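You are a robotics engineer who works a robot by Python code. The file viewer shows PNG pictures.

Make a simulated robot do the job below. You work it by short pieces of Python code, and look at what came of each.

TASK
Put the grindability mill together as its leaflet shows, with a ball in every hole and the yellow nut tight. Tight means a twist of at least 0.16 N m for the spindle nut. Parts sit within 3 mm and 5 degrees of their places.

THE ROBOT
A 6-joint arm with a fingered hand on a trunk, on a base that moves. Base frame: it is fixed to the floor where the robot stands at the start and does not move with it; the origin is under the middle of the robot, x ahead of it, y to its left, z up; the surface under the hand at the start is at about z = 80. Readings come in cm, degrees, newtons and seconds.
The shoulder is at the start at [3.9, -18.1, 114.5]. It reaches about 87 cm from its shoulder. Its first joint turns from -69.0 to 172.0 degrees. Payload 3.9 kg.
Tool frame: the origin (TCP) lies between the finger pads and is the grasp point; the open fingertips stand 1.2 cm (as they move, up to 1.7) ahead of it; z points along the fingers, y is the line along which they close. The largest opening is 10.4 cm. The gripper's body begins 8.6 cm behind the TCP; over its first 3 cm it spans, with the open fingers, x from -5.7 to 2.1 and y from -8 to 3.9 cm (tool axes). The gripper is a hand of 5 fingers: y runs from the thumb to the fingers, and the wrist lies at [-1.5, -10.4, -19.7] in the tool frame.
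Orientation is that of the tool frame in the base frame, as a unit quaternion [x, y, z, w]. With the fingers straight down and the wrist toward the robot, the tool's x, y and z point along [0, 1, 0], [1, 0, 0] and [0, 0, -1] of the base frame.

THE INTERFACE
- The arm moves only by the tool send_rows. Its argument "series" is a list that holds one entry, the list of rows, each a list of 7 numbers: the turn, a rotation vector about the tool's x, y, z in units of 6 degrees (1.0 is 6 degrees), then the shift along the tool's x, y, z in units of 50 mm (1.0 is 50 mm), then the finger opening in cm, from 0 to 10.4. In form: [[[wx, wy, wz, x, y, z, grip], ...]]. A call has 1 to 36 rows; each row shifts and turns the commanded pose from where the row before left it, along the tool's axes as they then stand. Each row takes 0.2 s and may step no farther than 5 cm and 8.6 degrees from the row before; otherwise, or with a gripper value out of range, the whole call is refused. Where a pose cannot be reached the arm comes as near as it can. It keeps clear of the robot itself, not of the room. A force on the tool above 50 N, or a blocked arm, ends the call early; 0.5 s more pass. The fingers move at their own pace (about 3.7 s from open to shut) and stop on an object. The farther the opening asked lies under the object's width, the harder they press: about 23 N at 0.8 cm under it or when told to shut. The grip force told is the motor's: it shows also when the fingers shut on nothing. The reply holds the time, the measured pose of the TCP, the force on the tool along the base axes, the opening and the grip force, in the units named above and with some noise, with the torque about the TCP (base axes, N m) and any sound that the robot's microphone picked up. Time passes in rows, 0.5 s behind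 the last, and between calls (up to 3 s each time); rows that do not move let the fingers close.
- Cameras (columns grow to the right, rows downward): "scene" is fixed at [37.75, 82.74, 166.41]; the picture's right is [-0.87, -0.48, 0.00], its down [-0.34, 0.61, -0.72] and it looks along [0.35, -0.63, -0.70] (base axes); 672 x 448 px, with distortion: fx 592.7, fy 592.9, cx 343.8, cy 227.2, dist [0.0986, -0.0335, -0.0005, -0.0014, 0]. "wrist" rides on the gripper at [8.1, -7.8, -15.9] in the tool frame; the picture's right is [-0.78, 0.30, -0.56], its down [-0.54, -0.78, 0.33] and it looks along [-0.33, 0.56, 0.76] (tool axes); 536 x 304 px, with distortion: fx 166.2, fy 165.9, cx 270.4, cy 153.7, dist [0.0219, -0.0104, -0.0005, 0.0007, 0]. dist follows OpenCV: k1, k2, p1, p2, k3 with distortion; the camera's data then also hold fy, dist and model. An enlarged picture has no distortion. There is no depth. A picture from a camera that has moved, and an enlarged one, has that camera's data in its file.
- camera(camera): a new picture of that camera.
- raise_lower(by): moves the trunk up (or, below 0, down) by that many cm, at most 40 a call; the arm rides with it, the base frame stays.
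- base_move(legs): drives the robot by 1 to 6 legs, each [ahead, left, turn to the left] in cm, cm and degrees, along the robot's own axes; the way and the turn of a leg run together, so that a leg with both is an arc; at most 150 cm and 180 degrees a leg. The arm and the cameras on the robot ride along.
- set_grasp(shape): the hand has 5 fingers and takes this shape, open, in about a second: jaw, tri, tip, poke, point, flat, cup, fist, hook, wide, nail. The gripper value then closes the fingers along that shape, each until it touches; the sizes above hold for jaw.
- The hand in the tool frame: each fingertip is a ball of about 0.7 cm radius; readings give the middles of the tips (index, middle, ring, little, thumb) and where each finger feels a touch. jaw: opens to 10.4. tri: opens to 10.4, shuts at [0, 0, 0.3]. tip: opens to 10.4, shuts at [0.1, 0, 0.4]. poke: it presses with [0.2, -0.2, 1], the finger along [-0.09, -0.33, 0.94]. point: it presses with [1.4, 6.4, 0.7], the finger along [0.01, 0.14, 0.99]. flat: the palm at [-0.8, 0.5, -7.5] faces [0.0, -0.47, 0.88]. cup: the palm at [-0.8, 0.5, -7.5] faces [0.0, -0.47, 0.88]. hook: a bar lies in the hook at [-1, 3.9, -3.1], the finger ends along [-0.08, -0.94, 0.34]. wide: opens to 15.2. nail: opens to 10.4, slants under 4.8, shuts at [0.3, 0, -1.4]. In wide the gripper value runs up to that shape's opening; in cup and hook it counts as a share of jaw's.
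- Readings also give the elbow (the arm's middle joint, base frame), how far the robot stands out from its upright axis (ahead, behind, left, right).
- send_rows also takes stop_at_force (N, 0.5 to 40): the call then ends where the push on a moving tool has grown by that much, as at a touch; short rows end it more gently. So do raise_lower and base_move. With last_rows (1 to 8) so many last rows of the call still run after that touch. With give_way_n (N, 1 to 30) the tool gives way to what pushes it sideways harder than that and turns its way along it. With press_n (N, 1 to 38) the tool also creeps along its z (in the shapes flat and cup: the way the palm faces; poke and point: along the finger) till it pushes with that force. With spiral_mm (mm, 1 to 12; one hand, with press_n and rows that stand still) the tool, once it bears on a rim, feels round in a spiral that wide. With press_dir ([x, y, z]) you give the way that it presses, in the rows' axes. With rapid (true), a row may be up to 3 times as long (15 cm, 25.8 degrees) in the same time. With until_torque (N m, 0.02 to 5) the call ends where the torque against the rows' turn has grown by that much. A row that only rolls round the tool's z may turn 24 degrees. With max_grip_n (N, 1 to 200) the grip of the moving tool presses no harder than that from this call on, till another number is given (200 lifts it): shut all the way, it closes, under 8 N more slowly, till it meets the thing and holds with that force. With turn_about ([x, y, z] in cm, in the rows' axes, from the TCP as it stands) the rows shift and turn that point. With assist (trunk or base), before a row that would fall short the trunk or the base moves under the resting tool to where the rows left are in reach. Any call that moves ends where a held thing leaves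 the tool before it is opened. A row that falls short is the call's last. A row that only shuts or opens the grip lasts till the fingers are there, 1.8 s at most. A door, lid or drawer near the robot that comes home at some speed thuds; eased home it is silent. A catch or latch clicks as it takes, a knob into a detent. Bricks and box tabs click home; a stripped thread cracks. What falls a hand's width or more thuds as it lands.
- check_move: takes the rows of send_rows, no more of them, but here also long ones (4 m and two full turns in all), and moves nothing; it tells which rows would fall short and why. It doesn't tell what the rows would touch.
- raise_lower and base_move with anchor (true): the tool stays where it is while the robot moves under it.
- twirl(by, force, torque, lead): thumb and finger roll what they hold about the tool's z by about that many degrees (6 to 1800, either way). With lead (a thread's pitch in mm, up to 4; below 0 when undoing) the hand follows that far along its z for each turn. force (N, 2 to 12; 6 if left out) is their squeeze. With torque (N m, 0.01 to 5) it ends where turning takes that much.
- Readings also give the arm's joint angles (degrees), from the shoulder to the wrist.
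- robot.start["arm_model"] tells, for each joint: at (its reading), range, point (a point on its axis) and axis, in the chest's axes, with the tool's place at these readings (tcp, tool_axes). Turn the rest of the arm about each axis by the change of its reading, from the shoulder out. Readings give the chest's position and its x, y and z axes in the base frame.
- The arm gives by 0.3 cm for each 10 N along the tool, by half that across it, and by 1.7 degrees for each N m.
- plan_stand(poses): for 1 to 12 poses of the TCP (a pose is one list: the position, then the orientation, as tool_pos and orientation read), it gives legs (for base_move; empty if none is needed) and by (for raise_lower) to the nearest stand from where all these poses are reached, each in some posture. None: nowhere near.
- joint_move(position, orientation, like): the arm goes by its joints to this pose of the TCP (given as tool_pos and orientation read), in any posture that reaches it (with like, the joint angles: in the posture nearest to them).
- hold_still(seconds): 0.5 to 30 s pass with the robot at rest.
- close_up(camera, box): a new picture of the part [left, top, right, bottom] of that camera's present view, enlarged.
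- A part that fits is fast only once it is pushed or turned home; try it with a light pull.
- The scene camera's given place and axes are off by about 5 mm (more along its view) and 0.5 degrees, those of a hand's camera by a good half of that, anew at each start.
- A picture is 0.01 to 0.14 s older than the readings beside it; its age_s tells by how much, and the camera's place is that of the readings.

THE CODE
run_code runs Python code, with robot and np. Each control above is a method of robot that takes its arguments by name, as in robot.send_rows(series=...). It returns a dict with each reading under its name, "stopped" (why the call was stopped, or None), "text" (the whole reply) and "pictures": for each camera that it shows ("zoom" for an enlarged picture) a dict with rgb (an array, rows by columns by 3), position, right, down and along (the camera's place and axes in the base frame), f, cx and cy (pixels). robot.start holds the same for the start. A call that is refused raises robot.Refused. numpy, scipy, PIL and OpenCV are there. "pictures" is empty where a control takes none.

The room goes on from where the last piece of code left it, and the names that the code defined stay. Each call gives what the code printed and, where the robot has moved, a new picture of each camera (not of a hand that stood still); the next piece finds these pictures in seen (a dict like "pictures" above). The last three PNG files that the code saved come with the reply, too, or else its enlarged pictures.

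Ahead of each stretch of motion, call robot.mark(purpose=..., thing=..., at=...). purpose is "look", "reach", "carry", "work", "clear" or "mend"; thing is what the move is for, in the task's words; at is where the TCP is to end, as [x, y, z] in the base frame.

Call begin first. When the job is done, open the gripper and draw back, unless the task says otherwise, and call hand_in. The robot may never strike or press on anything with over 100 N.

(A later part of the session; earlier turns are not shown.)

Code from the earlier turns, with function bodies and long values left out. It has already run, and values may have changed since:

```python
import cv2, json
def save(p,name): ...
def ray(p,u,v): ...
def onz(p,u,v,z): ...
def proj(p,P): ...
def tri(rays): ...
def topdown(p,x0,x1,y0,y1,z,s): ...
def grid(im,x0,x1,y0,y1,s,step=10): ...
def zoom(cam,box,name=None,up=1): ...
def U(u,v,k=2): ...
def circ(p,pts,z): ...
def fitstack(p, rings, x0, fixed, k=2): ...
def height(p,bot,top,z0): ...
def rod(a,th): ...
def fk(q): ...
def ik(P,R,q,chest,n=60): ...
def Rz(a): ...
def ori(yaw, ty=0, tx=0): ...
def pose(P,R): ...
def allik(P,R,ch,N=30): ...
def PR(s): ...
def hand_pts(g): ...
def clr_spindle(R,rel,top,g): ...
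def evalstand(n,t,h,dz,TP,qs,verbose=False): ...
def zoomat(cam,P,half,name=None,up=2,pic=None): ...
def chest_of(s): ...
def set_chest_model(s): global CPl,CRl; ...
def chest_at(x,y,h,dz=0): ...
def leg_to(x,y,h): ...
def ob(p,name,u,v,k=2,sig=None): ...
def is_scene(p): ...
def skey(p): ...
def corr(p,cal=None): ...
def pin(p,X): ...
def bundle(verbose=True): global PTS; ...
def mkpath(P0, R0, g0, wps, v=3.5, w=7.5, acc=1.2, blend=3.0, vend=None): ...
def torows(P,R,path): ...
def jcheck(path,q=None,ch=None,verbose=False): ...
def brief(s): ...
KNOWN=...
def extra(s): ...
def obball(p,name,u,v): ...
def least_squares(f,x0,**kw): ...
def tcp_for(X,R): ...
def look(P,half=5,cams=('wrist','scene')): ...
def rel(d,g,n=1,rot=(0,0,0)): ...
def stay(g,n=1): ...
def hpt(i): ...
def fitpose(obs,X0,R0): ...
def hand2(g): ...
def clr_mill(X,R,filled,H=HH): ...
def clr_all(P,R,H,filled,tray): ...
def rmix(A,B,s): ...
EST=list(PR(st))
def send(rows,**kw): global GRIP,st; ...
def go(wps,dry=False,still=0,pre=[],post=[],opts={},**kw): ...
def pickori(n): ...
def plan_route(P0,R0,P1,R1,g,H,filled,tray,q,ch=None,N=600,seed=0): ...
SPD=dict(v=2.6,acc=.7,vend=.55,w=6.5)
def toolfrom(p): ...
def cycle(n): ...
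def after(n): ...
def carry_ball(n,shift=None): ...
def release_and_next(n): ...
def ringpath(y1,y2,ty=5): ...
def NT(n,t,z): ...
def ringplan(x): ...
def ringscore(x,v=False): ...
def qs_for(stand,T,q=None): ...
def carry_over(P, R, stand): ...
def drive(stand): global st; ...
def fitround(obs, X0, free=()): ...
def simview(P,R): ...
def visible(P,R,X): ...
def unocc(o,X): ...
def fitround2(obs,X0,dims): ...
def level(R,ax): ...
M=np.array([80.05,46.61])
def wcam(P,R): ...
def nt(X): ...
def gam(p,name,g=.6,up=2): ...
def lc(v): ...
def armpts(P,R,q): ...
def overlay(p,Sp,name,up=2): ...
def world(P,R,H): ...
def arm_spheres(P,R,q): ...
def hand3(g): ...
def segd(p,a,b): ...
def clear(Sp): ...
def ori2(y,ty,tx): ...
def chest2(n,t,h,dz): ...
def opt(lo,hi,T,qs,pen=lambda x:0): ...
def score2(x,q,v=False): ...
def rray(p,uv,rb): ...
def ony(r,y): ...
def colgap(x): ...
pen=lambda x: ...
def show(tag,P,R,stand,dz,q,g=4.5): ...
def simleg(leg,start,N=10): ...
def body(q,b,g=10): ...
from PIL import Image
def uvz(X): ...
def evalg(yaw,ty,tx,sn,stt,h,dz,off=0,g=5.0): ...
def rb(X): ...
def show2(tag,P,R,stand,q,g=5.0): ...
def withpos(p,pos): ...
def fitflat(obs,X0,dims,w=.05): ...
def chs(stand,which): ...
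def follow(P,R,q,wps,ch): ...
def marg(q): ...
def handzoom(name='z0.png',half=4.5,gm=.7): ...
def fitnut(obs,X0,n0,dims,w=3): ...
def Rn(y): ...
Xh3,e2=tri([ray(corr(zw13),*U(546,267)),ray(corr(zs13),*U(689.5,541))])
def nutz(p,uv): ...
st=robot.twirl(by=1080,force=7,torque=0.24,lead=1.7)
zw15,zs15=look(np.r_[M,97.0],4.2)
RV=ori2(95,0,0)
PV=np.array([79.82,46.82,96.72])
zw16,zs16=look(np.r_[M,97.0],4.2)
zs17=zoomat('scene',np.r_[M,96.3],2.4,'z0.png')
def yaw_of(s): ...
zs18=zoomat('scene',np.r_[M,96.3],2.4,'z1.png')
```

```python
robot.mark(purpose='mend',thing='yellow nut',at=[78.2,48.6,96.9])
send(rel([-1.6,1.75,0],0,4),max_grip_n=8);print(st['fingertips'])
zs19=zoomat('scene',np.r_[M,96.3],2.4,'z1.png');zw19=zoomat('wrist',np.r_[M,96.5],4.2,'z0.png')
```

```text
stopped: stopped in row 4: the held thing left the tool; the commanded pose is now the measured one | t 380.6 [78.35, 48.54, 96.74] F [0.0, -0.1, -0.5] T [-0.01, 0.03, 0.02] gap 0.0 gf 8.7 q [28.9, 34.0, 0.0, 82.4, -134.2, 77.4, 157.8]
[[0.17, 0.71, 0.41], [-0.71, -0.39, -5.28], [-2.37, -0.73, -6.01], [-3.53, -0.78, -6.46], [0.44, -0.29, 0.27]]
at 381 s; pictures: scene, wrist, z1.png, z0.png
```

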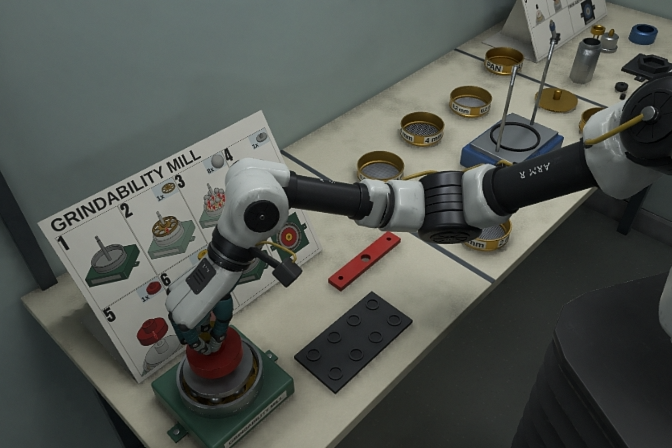

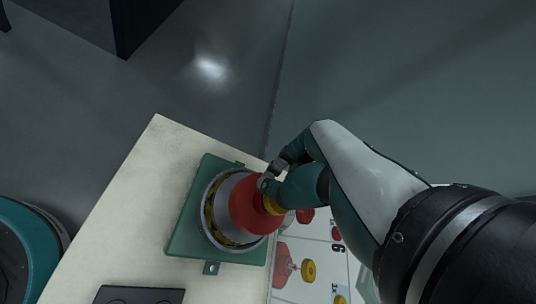

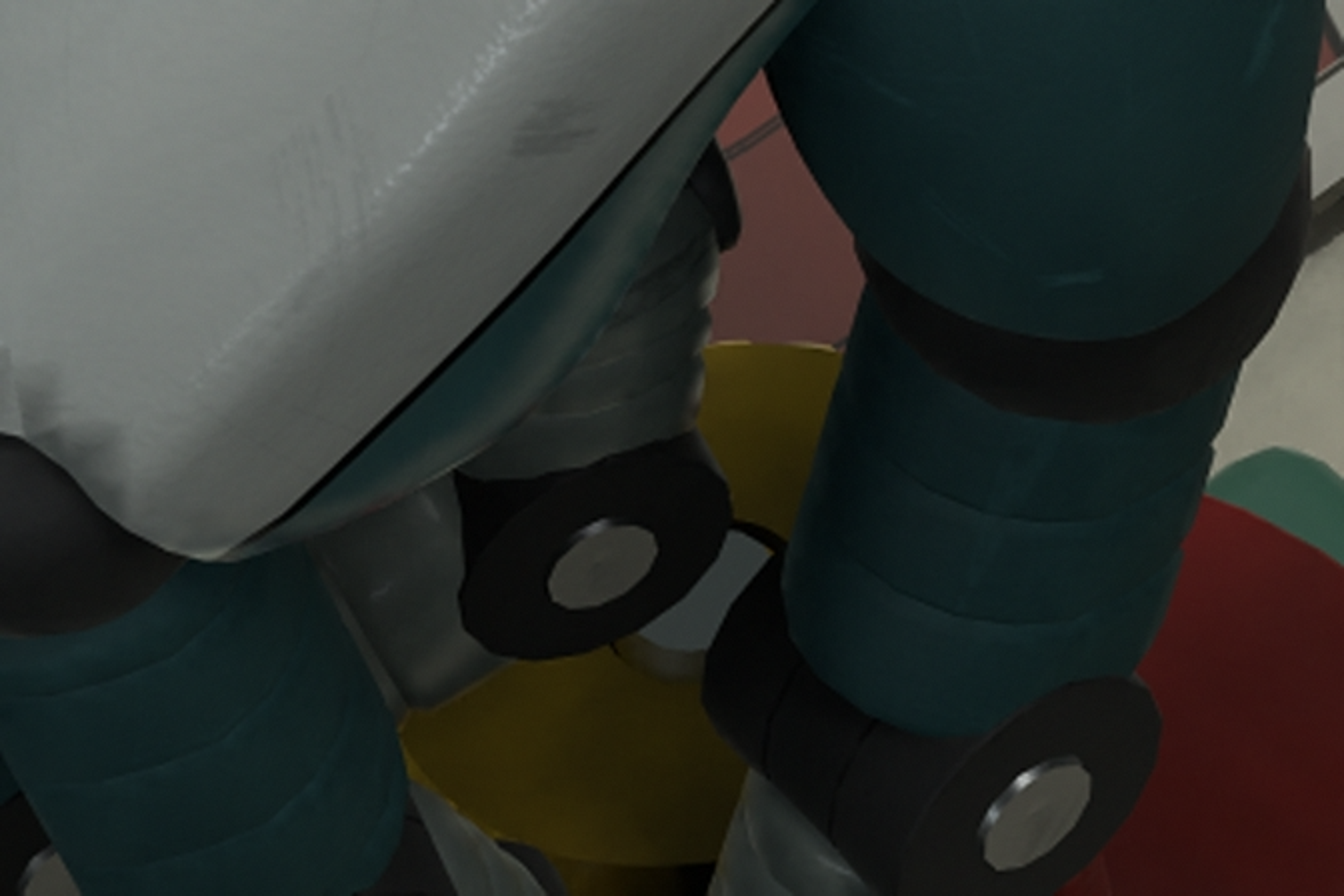

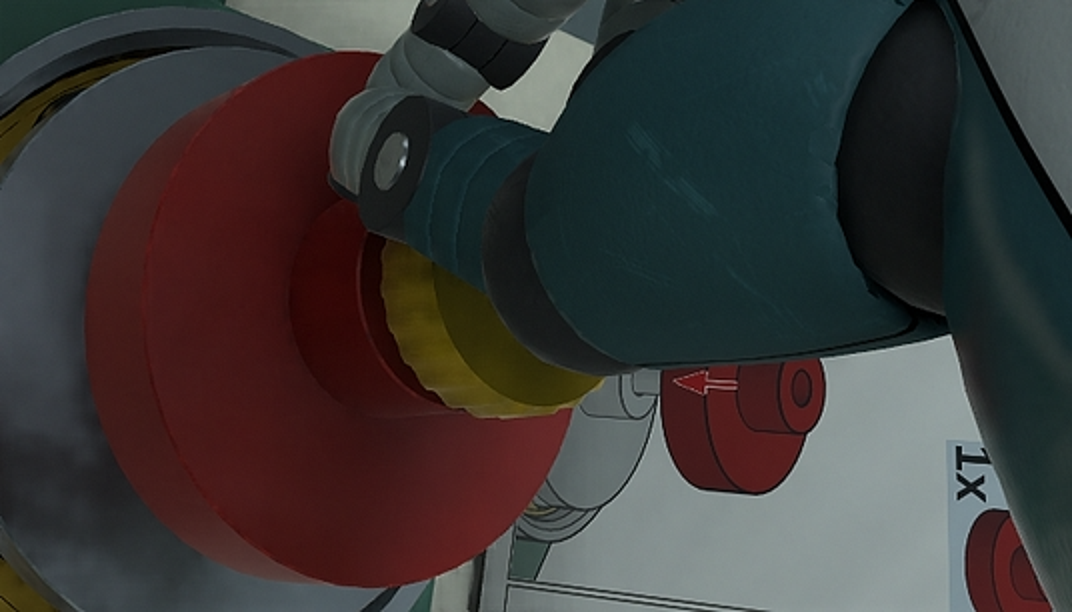

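```python
def warp_to(p,ref):
    K=lambda c:np.array([[c['f'],0,c['cx']],[0,c.get('fy',c['f']),c['cy']],[0,0,1]]);Rc=lambda c:np.stack([c['right'],c['down'],c['along']],1)
    H=np.diag([2,2,1])@K(ref)@Rc(ref).T@Rc(p)@np.linalg.inv(K(p));return cv2.warpPerspective(p['rgb'],H,(1344,896),flags=cv2.INTER_CUBIC)
ims=[(255*(warp_to(p_,zs17)/255.)**.55).astype('uint8') for p_ in (zs16,zs17,zs18,zs19)]
Image.fromarray(np.concatenate([np.concatenate([i_[300:896,680:1110] for i_ in ims],1)],0)).save('z0.png')
for T_,F_,P_ in [(.3,(-19.4,-6.8),(78.82,46.55)),(.19,(-18.8,19.8),(78.82,47.97))]:
    r_=(np.array(P_)-Xh3[:2])/100;print(T_+r_[0]*F_[1]-r_[1]*F_[0])
```

```text
0.3163322184485961
0.20928592693652434
at 381 s; pictures: z0.png
```

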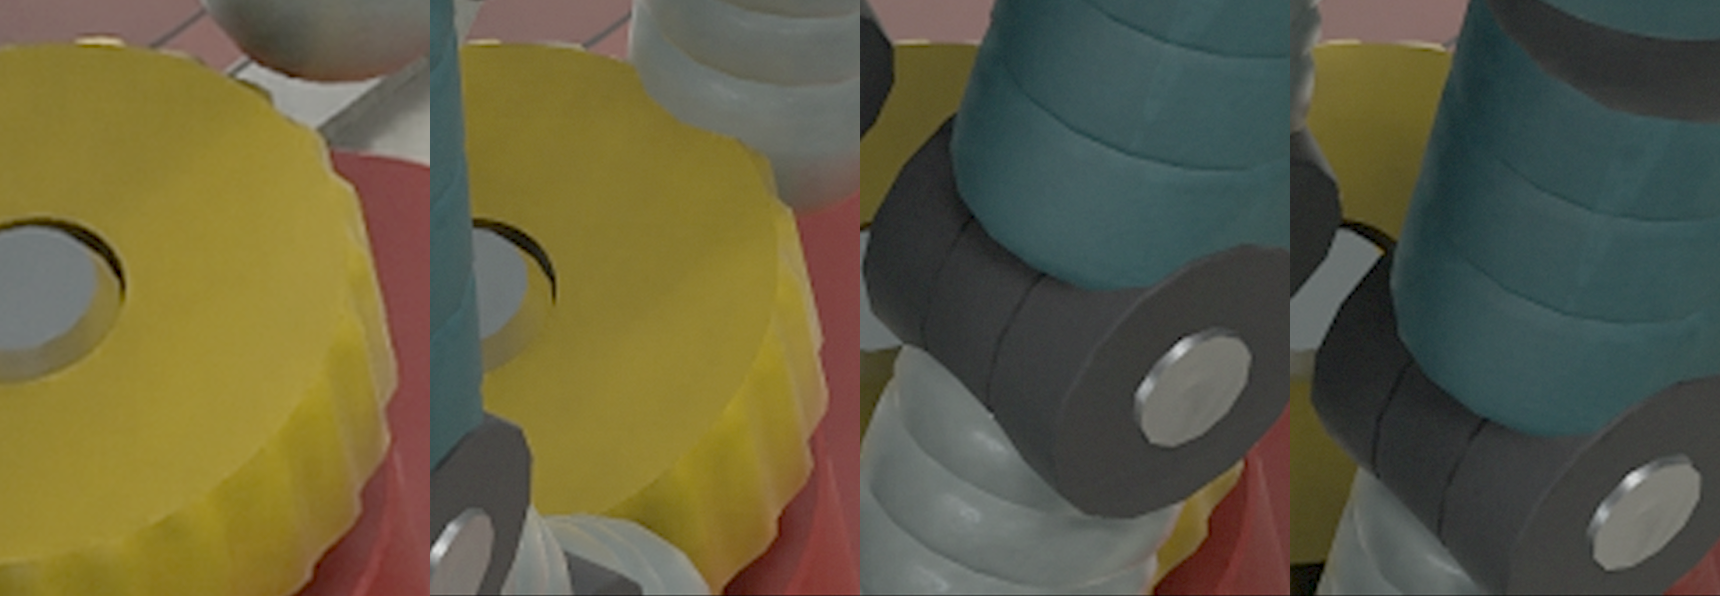

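```python
print(KNOWN)
robot.mark(purpose='mend',thing='yellow nut',at=[float(a_) for a_ in PV])
Pa,Ra=EST;RV=ori2(92,0,0);PV=np.array([79.85,46.80,96.72])
path=mkpath(Pa,Ra,0,[(Pa+[-.3,.3,2.6],Ra,0,1.0),(PV+[0,0,2.5],RV,0)],v=1.2,acc=.5,vend=.4,w=3.2)
path=[(p_,r_,5.2 if p_[2]>98.2 else 0) for p_,r_,g_ in path];print(len(path),[g_ for _,_,g_ in path])
send(torows(Pa,Ra,path));print(st['fingertips'])
if st['finger_gap']>4.8:
    go([(PV,RV,4.6)],opts=dict(stop_at_force=4),v=1,acc=.4,vend=.3,w=3)
    zw20,zs20=look(np.r_[M,97.0],4.2);print(st['fingertips'],toolfrom(zw20)[0])
```

```text
('clock', 'tool_pos', 'orientation', 'wrist_force', 'ft_torque', 'finger_gap', 'grasp_force', 'shape', 'fingertips', 'joint angles', 'elbow', 'trunk travel', 'robot x', 'stands out', 'chest position', 'chest axes')
13 [0, 0, 5.2, 5.2, 5.2, 5.2, 5.2, 5.2, 5.2, 5.2, 5.2, 5.2, 5.2]
stopped: None | t 383.5 [79.77, 46.88, 99.36] F [0.3, 1.0, -0.5] T [0.02, 0.0, -0.01] gap 5.25 gf 0.1 q [37.7, 35.7, 0.0, 67.0, -119.4, 86.8, 124.7]
[[0.06, 3.3, 0.37], [-0.77, -0.39, -4.7], [-2.48, -0.66, -5.56], [-3.55, -0.93, -6.22], [0.03, -3.47, 0.3]]
stopped: None | t 385.2 [79.88, 46.81, 96.73] F [0.3, 0.2, 0.5] T [-0.03, 0.02, 0.0] gap 4.7 gf 0.0 q [36.1, 34.9, 0.0, 65.0, -119.8, 84.4, 122.2]
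  miss [0.03 0.01 0.01] [ 0.   -0.11 -0.05]
[[0.03, 3.0, 0.36], [-0.87, -0.45, -4.83], [-2.5, -0.68, -5.57], [-3.76, -0.84, -6.2], [-0.03, -3.1, 0.35]] [79.79 46.82 96.72]
at 385 s; pictures: scene, wrist, z0.png, z1.png
```

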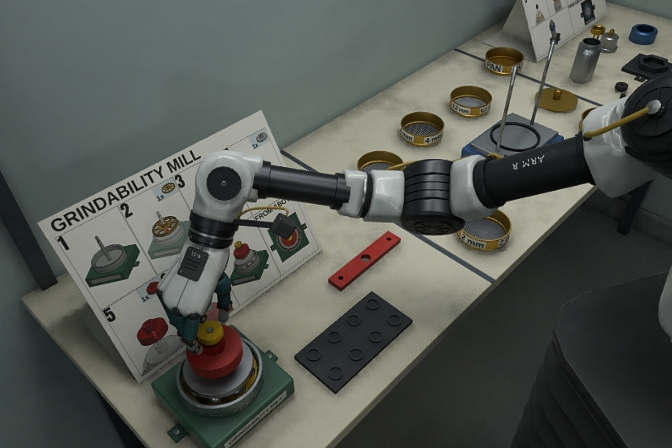

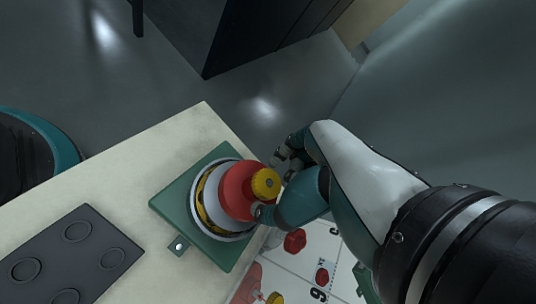

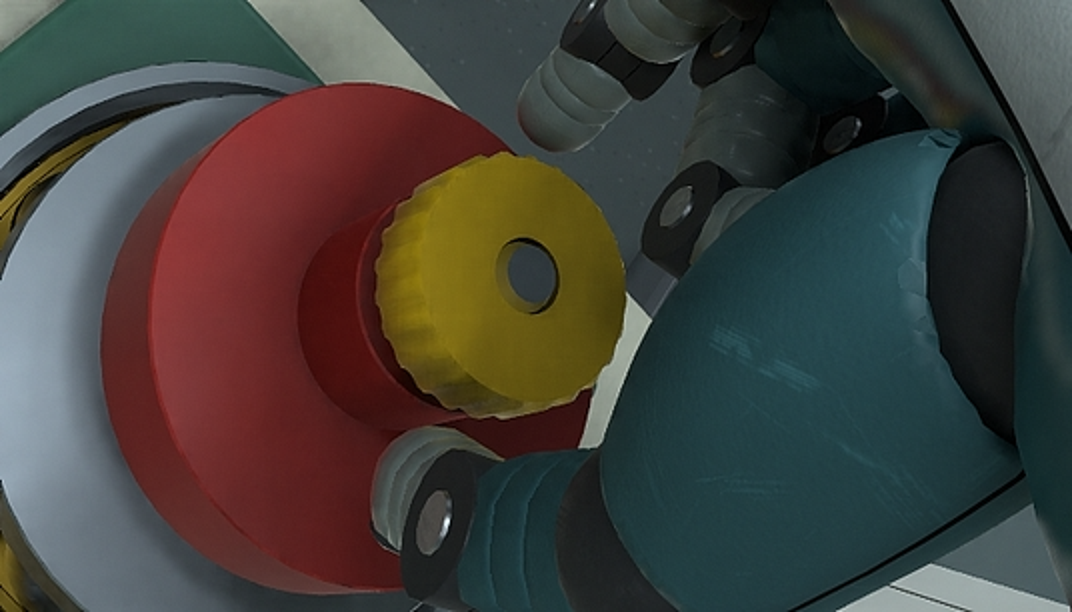

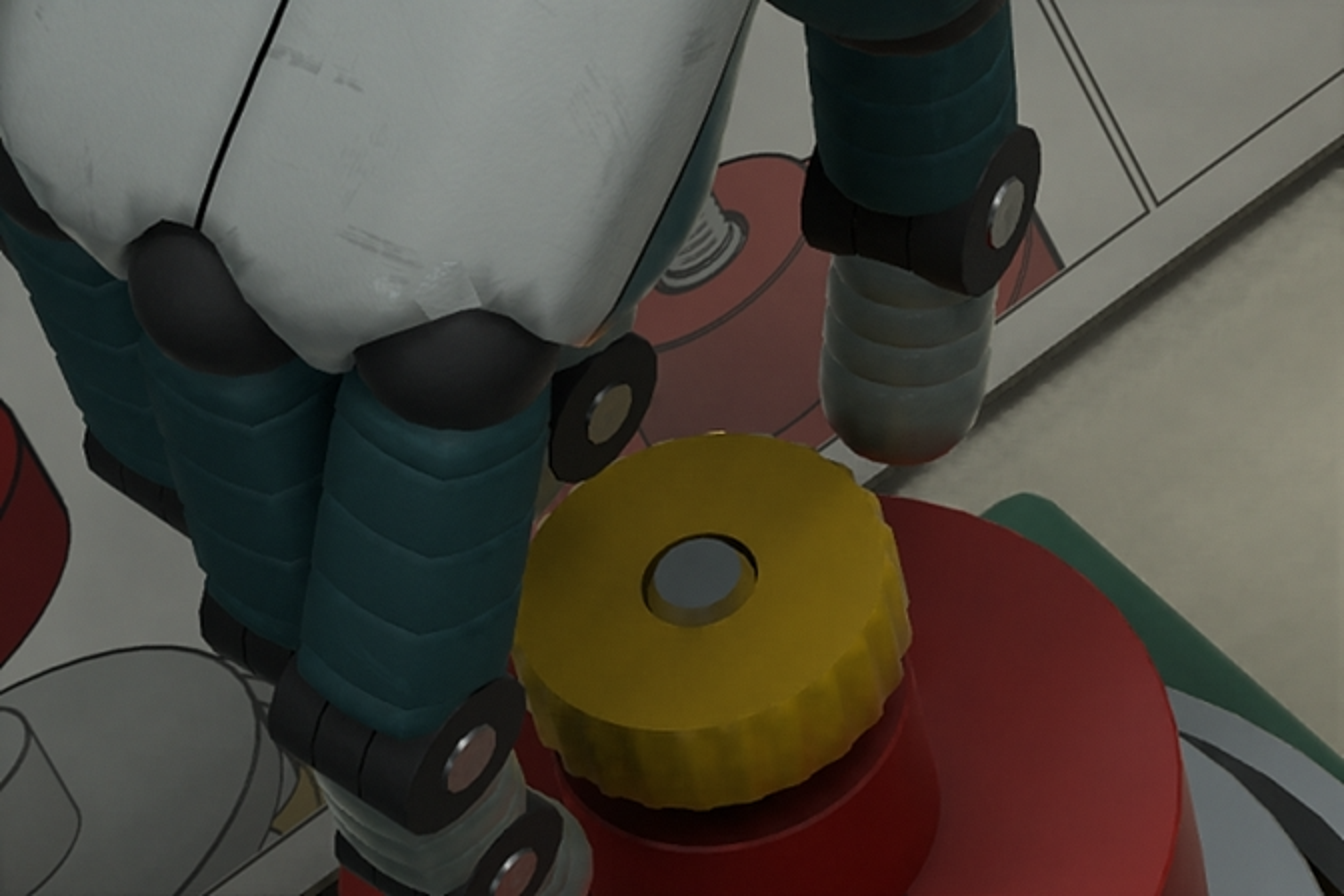

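```python
robot.mark(purpose='work',thing='yellow nut',at=[float(a_) for a_ in PV])
send(rel([.07,0,0],0,1)+stay(0,2),max_grip_n=10);print(st['fingertips'],yaw_of(st))
zs21=zoomat('scene',np.r_[M,96.3],2.4,'z0.png')
```

```text
stopped: None | t 387.3 [79.88, 46.84, 96.66] F [1.4, 2.0, 0.3] T [-0.02, 0.0, -0.01] gap 3.19 gf 10.4 q [36.1, 34.9, 0.0, 64.9, -119.7, 84.4, 122.1]
  > mean force: [0.4, 0.89, -0.13]
  > touch: [[0.07, 1.75, 0.4], -, -, -, [-0.02, -1.82, 0.34]]
[[0.15, 2.16, 0.4], [-0.93, -0.34, -5.65], [-2.41, -0.61, -6.4], [-3.64, -0.64, -6.9], [-0.03, -2.34, 0.3]] 91.9
at 387 s; pictures: scene, wrist, z0.png
```

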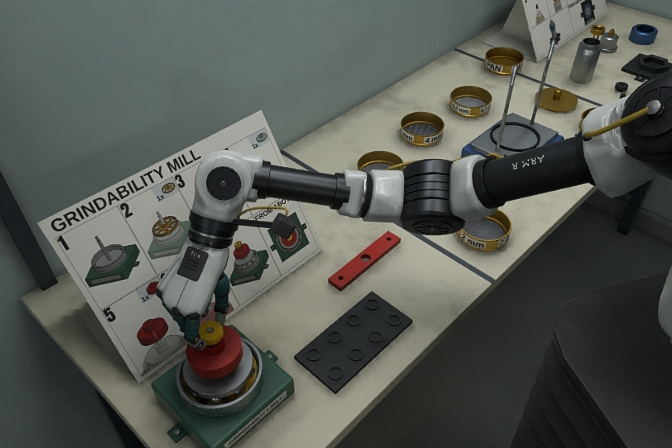

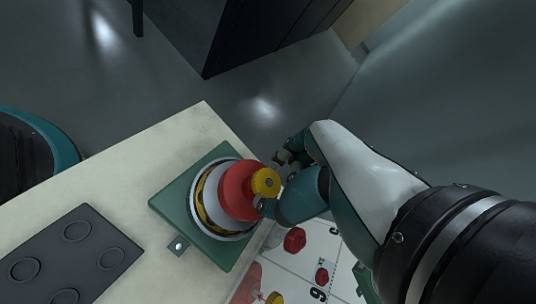

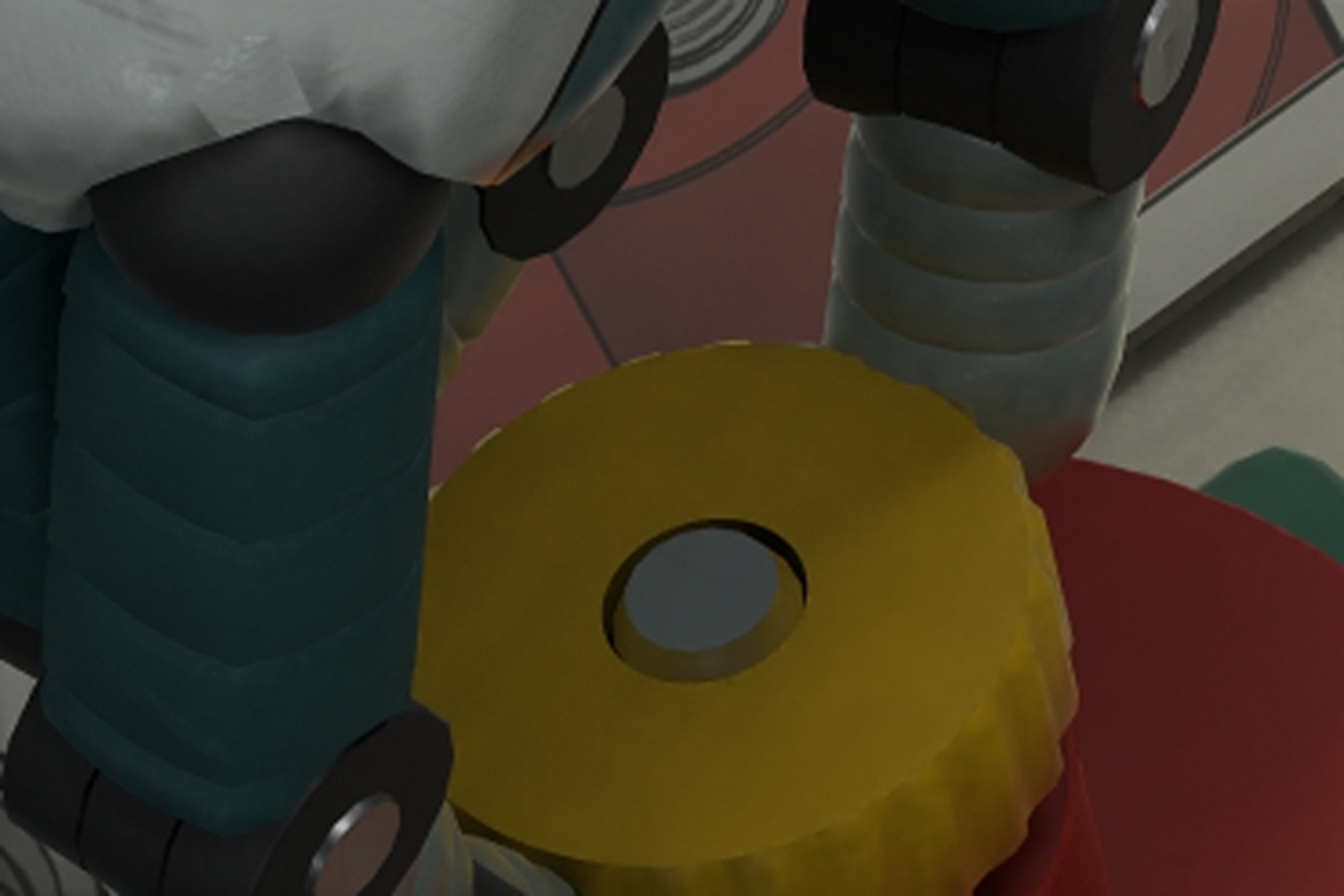

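```python
robot.mark(purpose='work',thing='yellow nut',at=[float(a_) for a_ in PV])
def tq(s):
    r_=(np.array(s['tool_pos'][:2])-[79.88,46.82])/100;F_=s['wrist_force'];return round(s['ft_torque'][2]+r_[0]*F_[1]-r_[1]*F_[0],3)
send([[0,0,2/6,0,0,0,0]]*9,until_torque=0.21);print(yaw_of(st),tq(st),st['fingertips'])
zs22=zoomat('scene',np.r_[M,96.3],2.4,'z0.png')
if np.hypot(*st['wrist_force'][:2])>7: send(stay(5.5,1))
```

```text
stopped: stopped in row 7: the torque grew by the amount asked; the commanded pose is now the measured one | t 389.5 [79.87, 46.88, 96.66] F [-0.8, 0.1, 0.1] T [0.0, 0.03, 0.26] gap 3.16 gf 9.7 q [33.0, 35.8, 0.0, 70.6, -122.6, 80.2, 134.7]
  > touch: [[0.1, 1.66, 0.4], -, -, -, [-0.08, -1.77, 0.24]]
81.4 0.26 [[0.15, 2.16, 0.4], [-1.0, -0.25, -5.84], [-2.48, -0.4, -6.58], [-3.68, -0.48, -7.11], [-0.19, -2.47, 0.21]]
at 390 s; pictures: scene, wrist, z0.png
```

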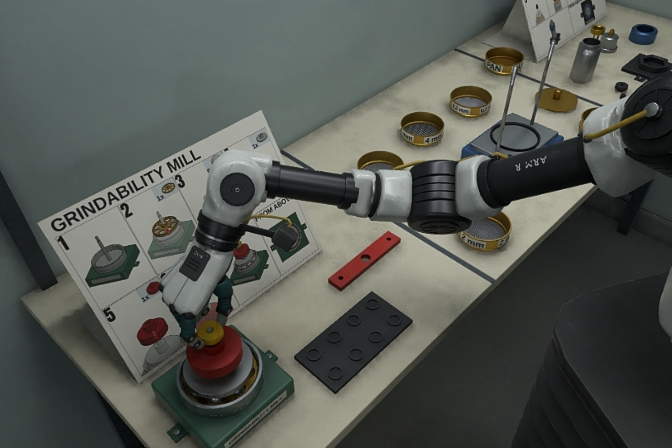

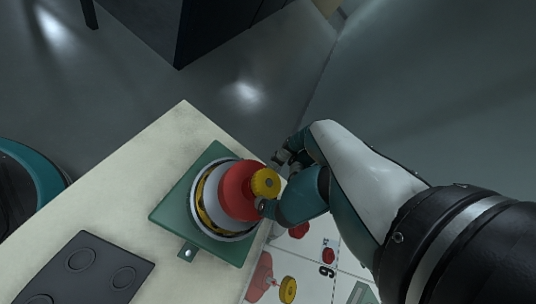

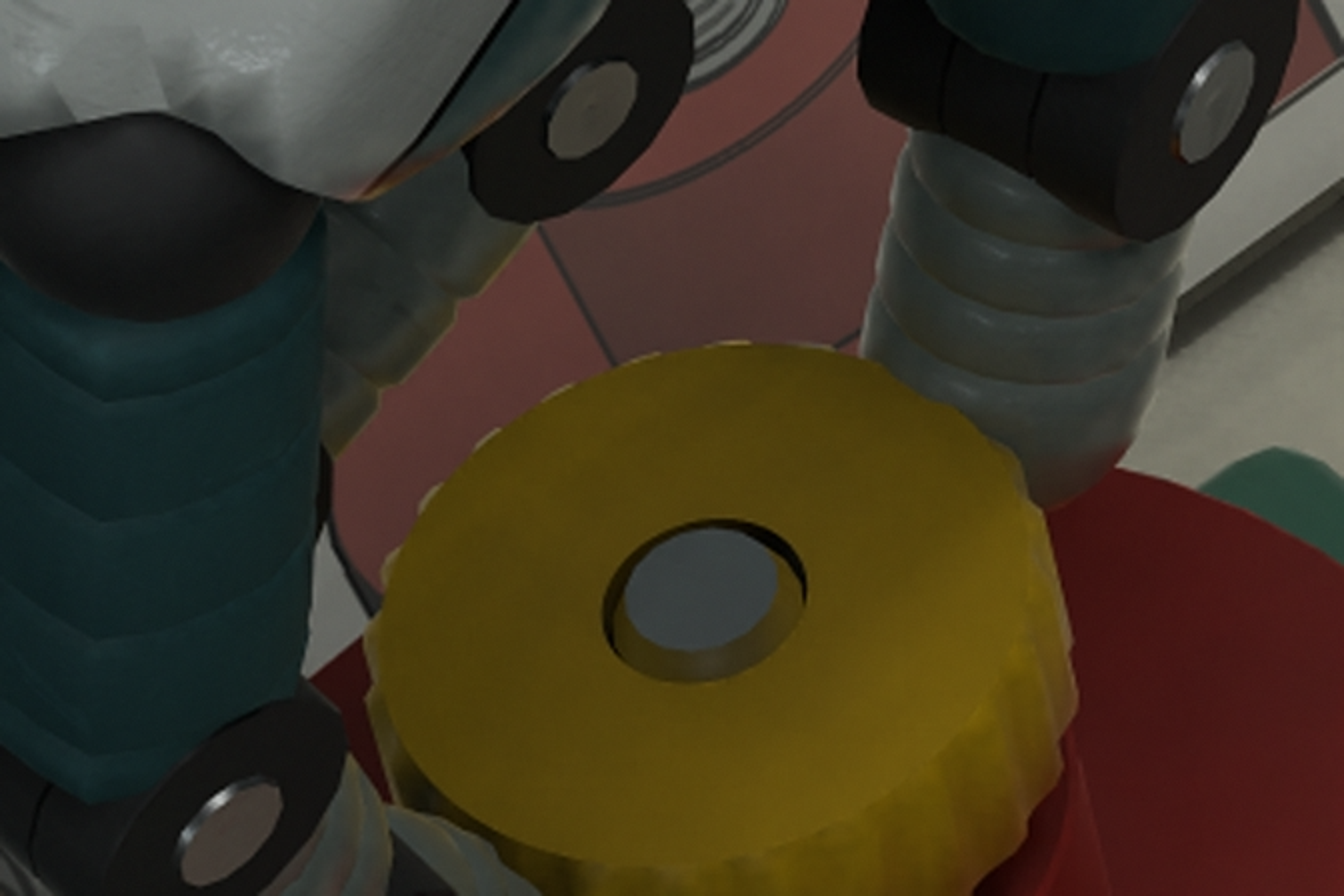

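```python
Pa,Ra=EST;PE=Pa+NT(-7,-12,14)
robot.mark(purpose='clear',thing='yellow nut',at=[float(a_) for a_ in PE])
go([(Pa+[0,0,6],Ra,8,3),(PE,Ra,10.4)],pre=stay(4.8,1),**SPD)
zs23=zoomat('scene',np.r_[M,89],9,'z1.png');zw23=zoomat('wrist',np.r_[M,89],9,'z0.png')
```

```text
stopped: None | t 393.4 [70.05, 36.88, 110.71] F [0.1, 0.2, -1.3] T [0.03, -0.04, -0.03] gap 10.13 gf 0.1 q [15.6, 72.2, 0.0, 105.3, -91.2, 74.2, 161.0]
  miss [-0.16 -0.02  0.05] [-0.12 -0.11 -0.34]
at 393 s; pictures: scene, wrist, z1.png, z0.png
```

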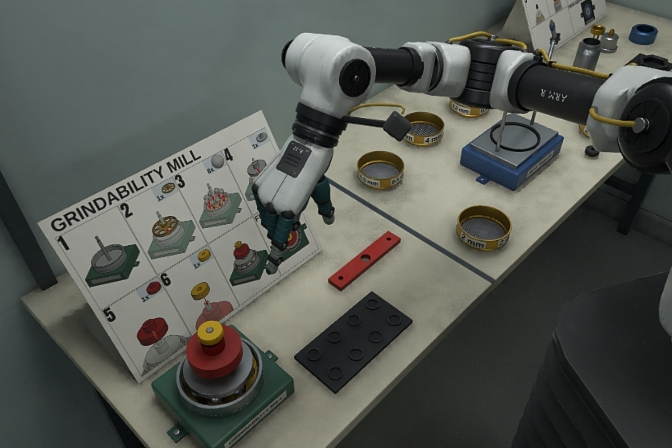

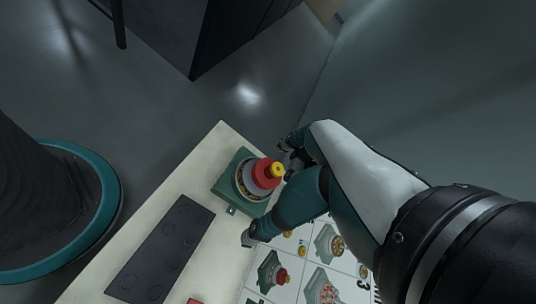

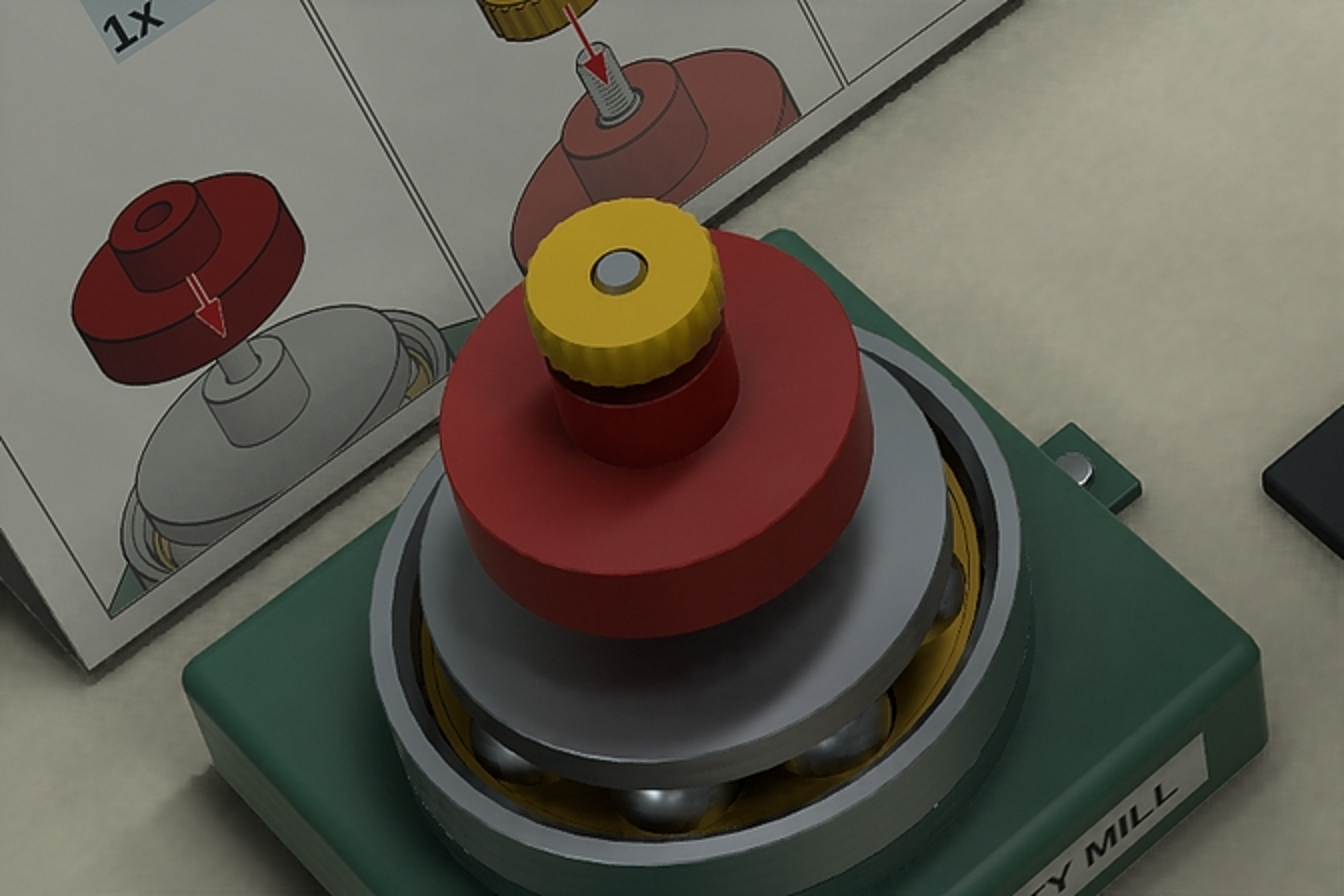

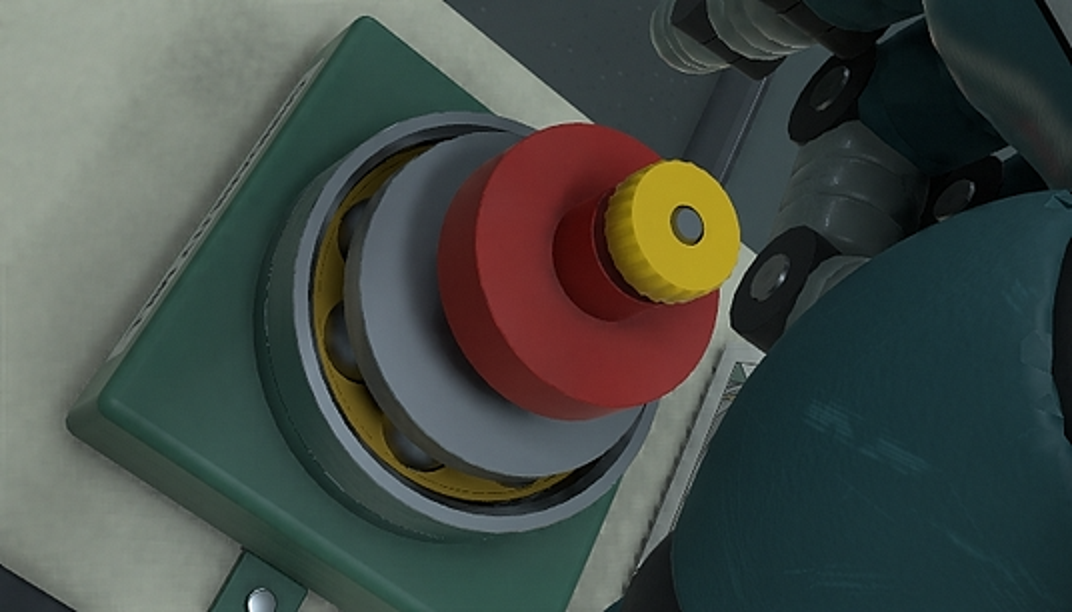

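```python
zs24=zoomat('scene',np.r_[M,96.3],2.4,'z0.png')
Sa=robot.start['pictures']['scene']['rgb'];Sb=robot.camera(camera='scene')['pictures']['scene']['rgb']
Image.fromarray(np.concatenate([Sa,Sb],0)).resize((1008,1344),Image.LANCZOS).save('s.png')
```

```text
at 393 s; pictures: z0.png, s.png
```

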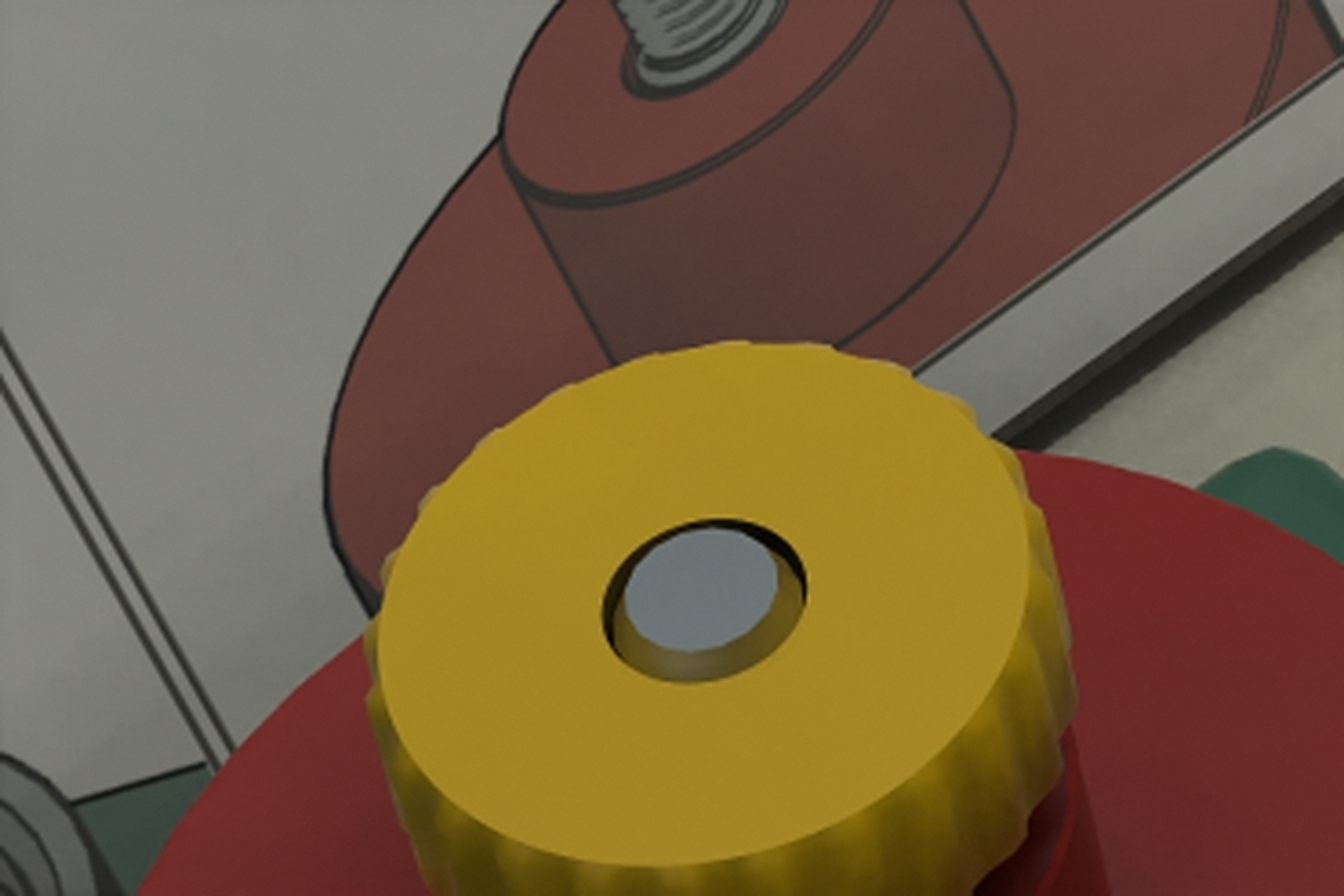

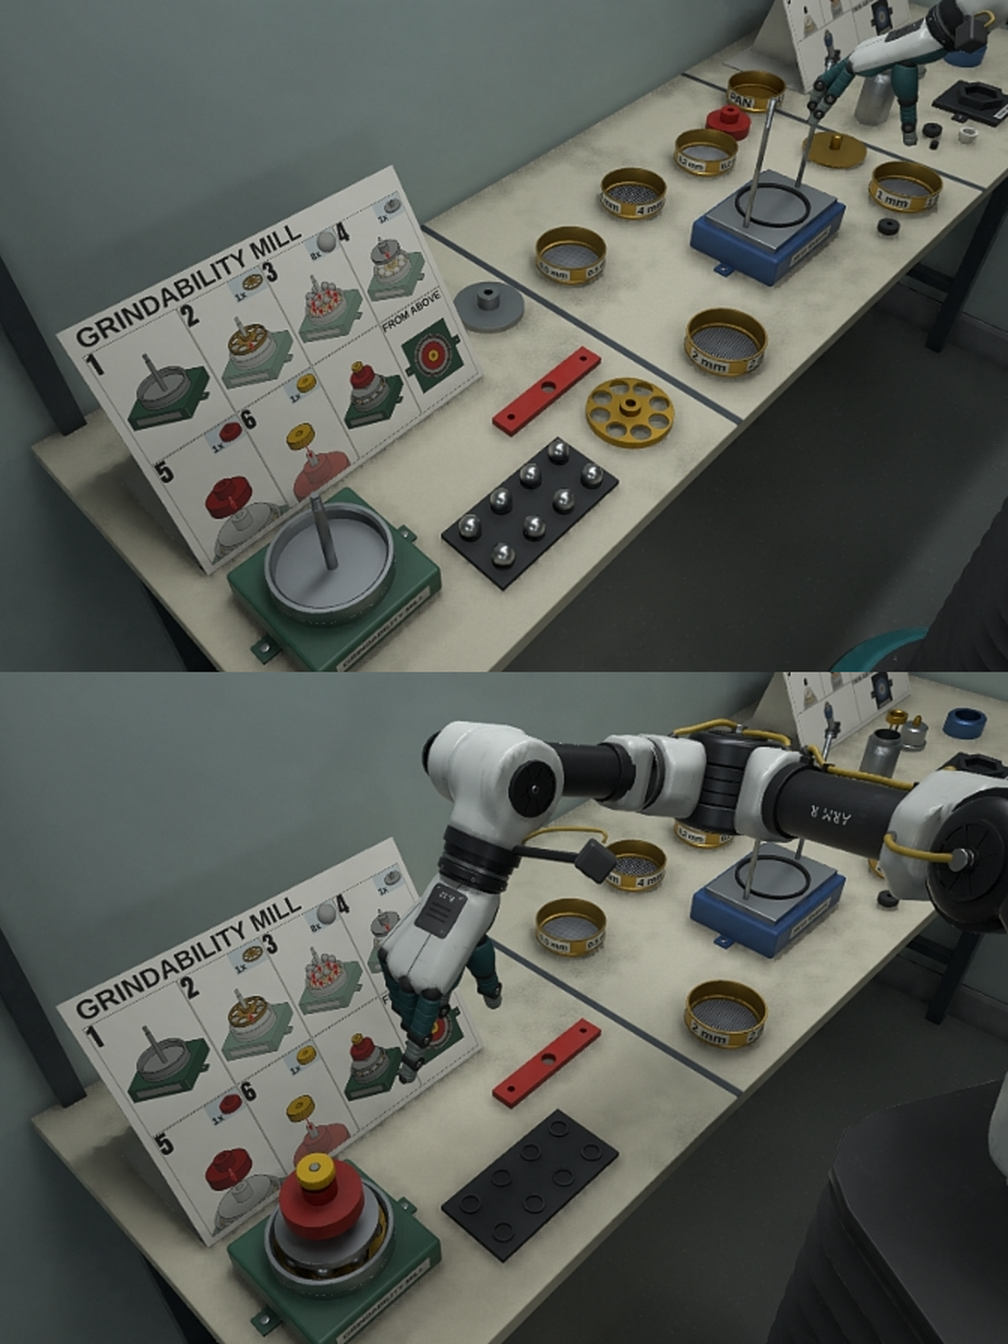

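Request:
hand_in()

```text
Handed in.
```

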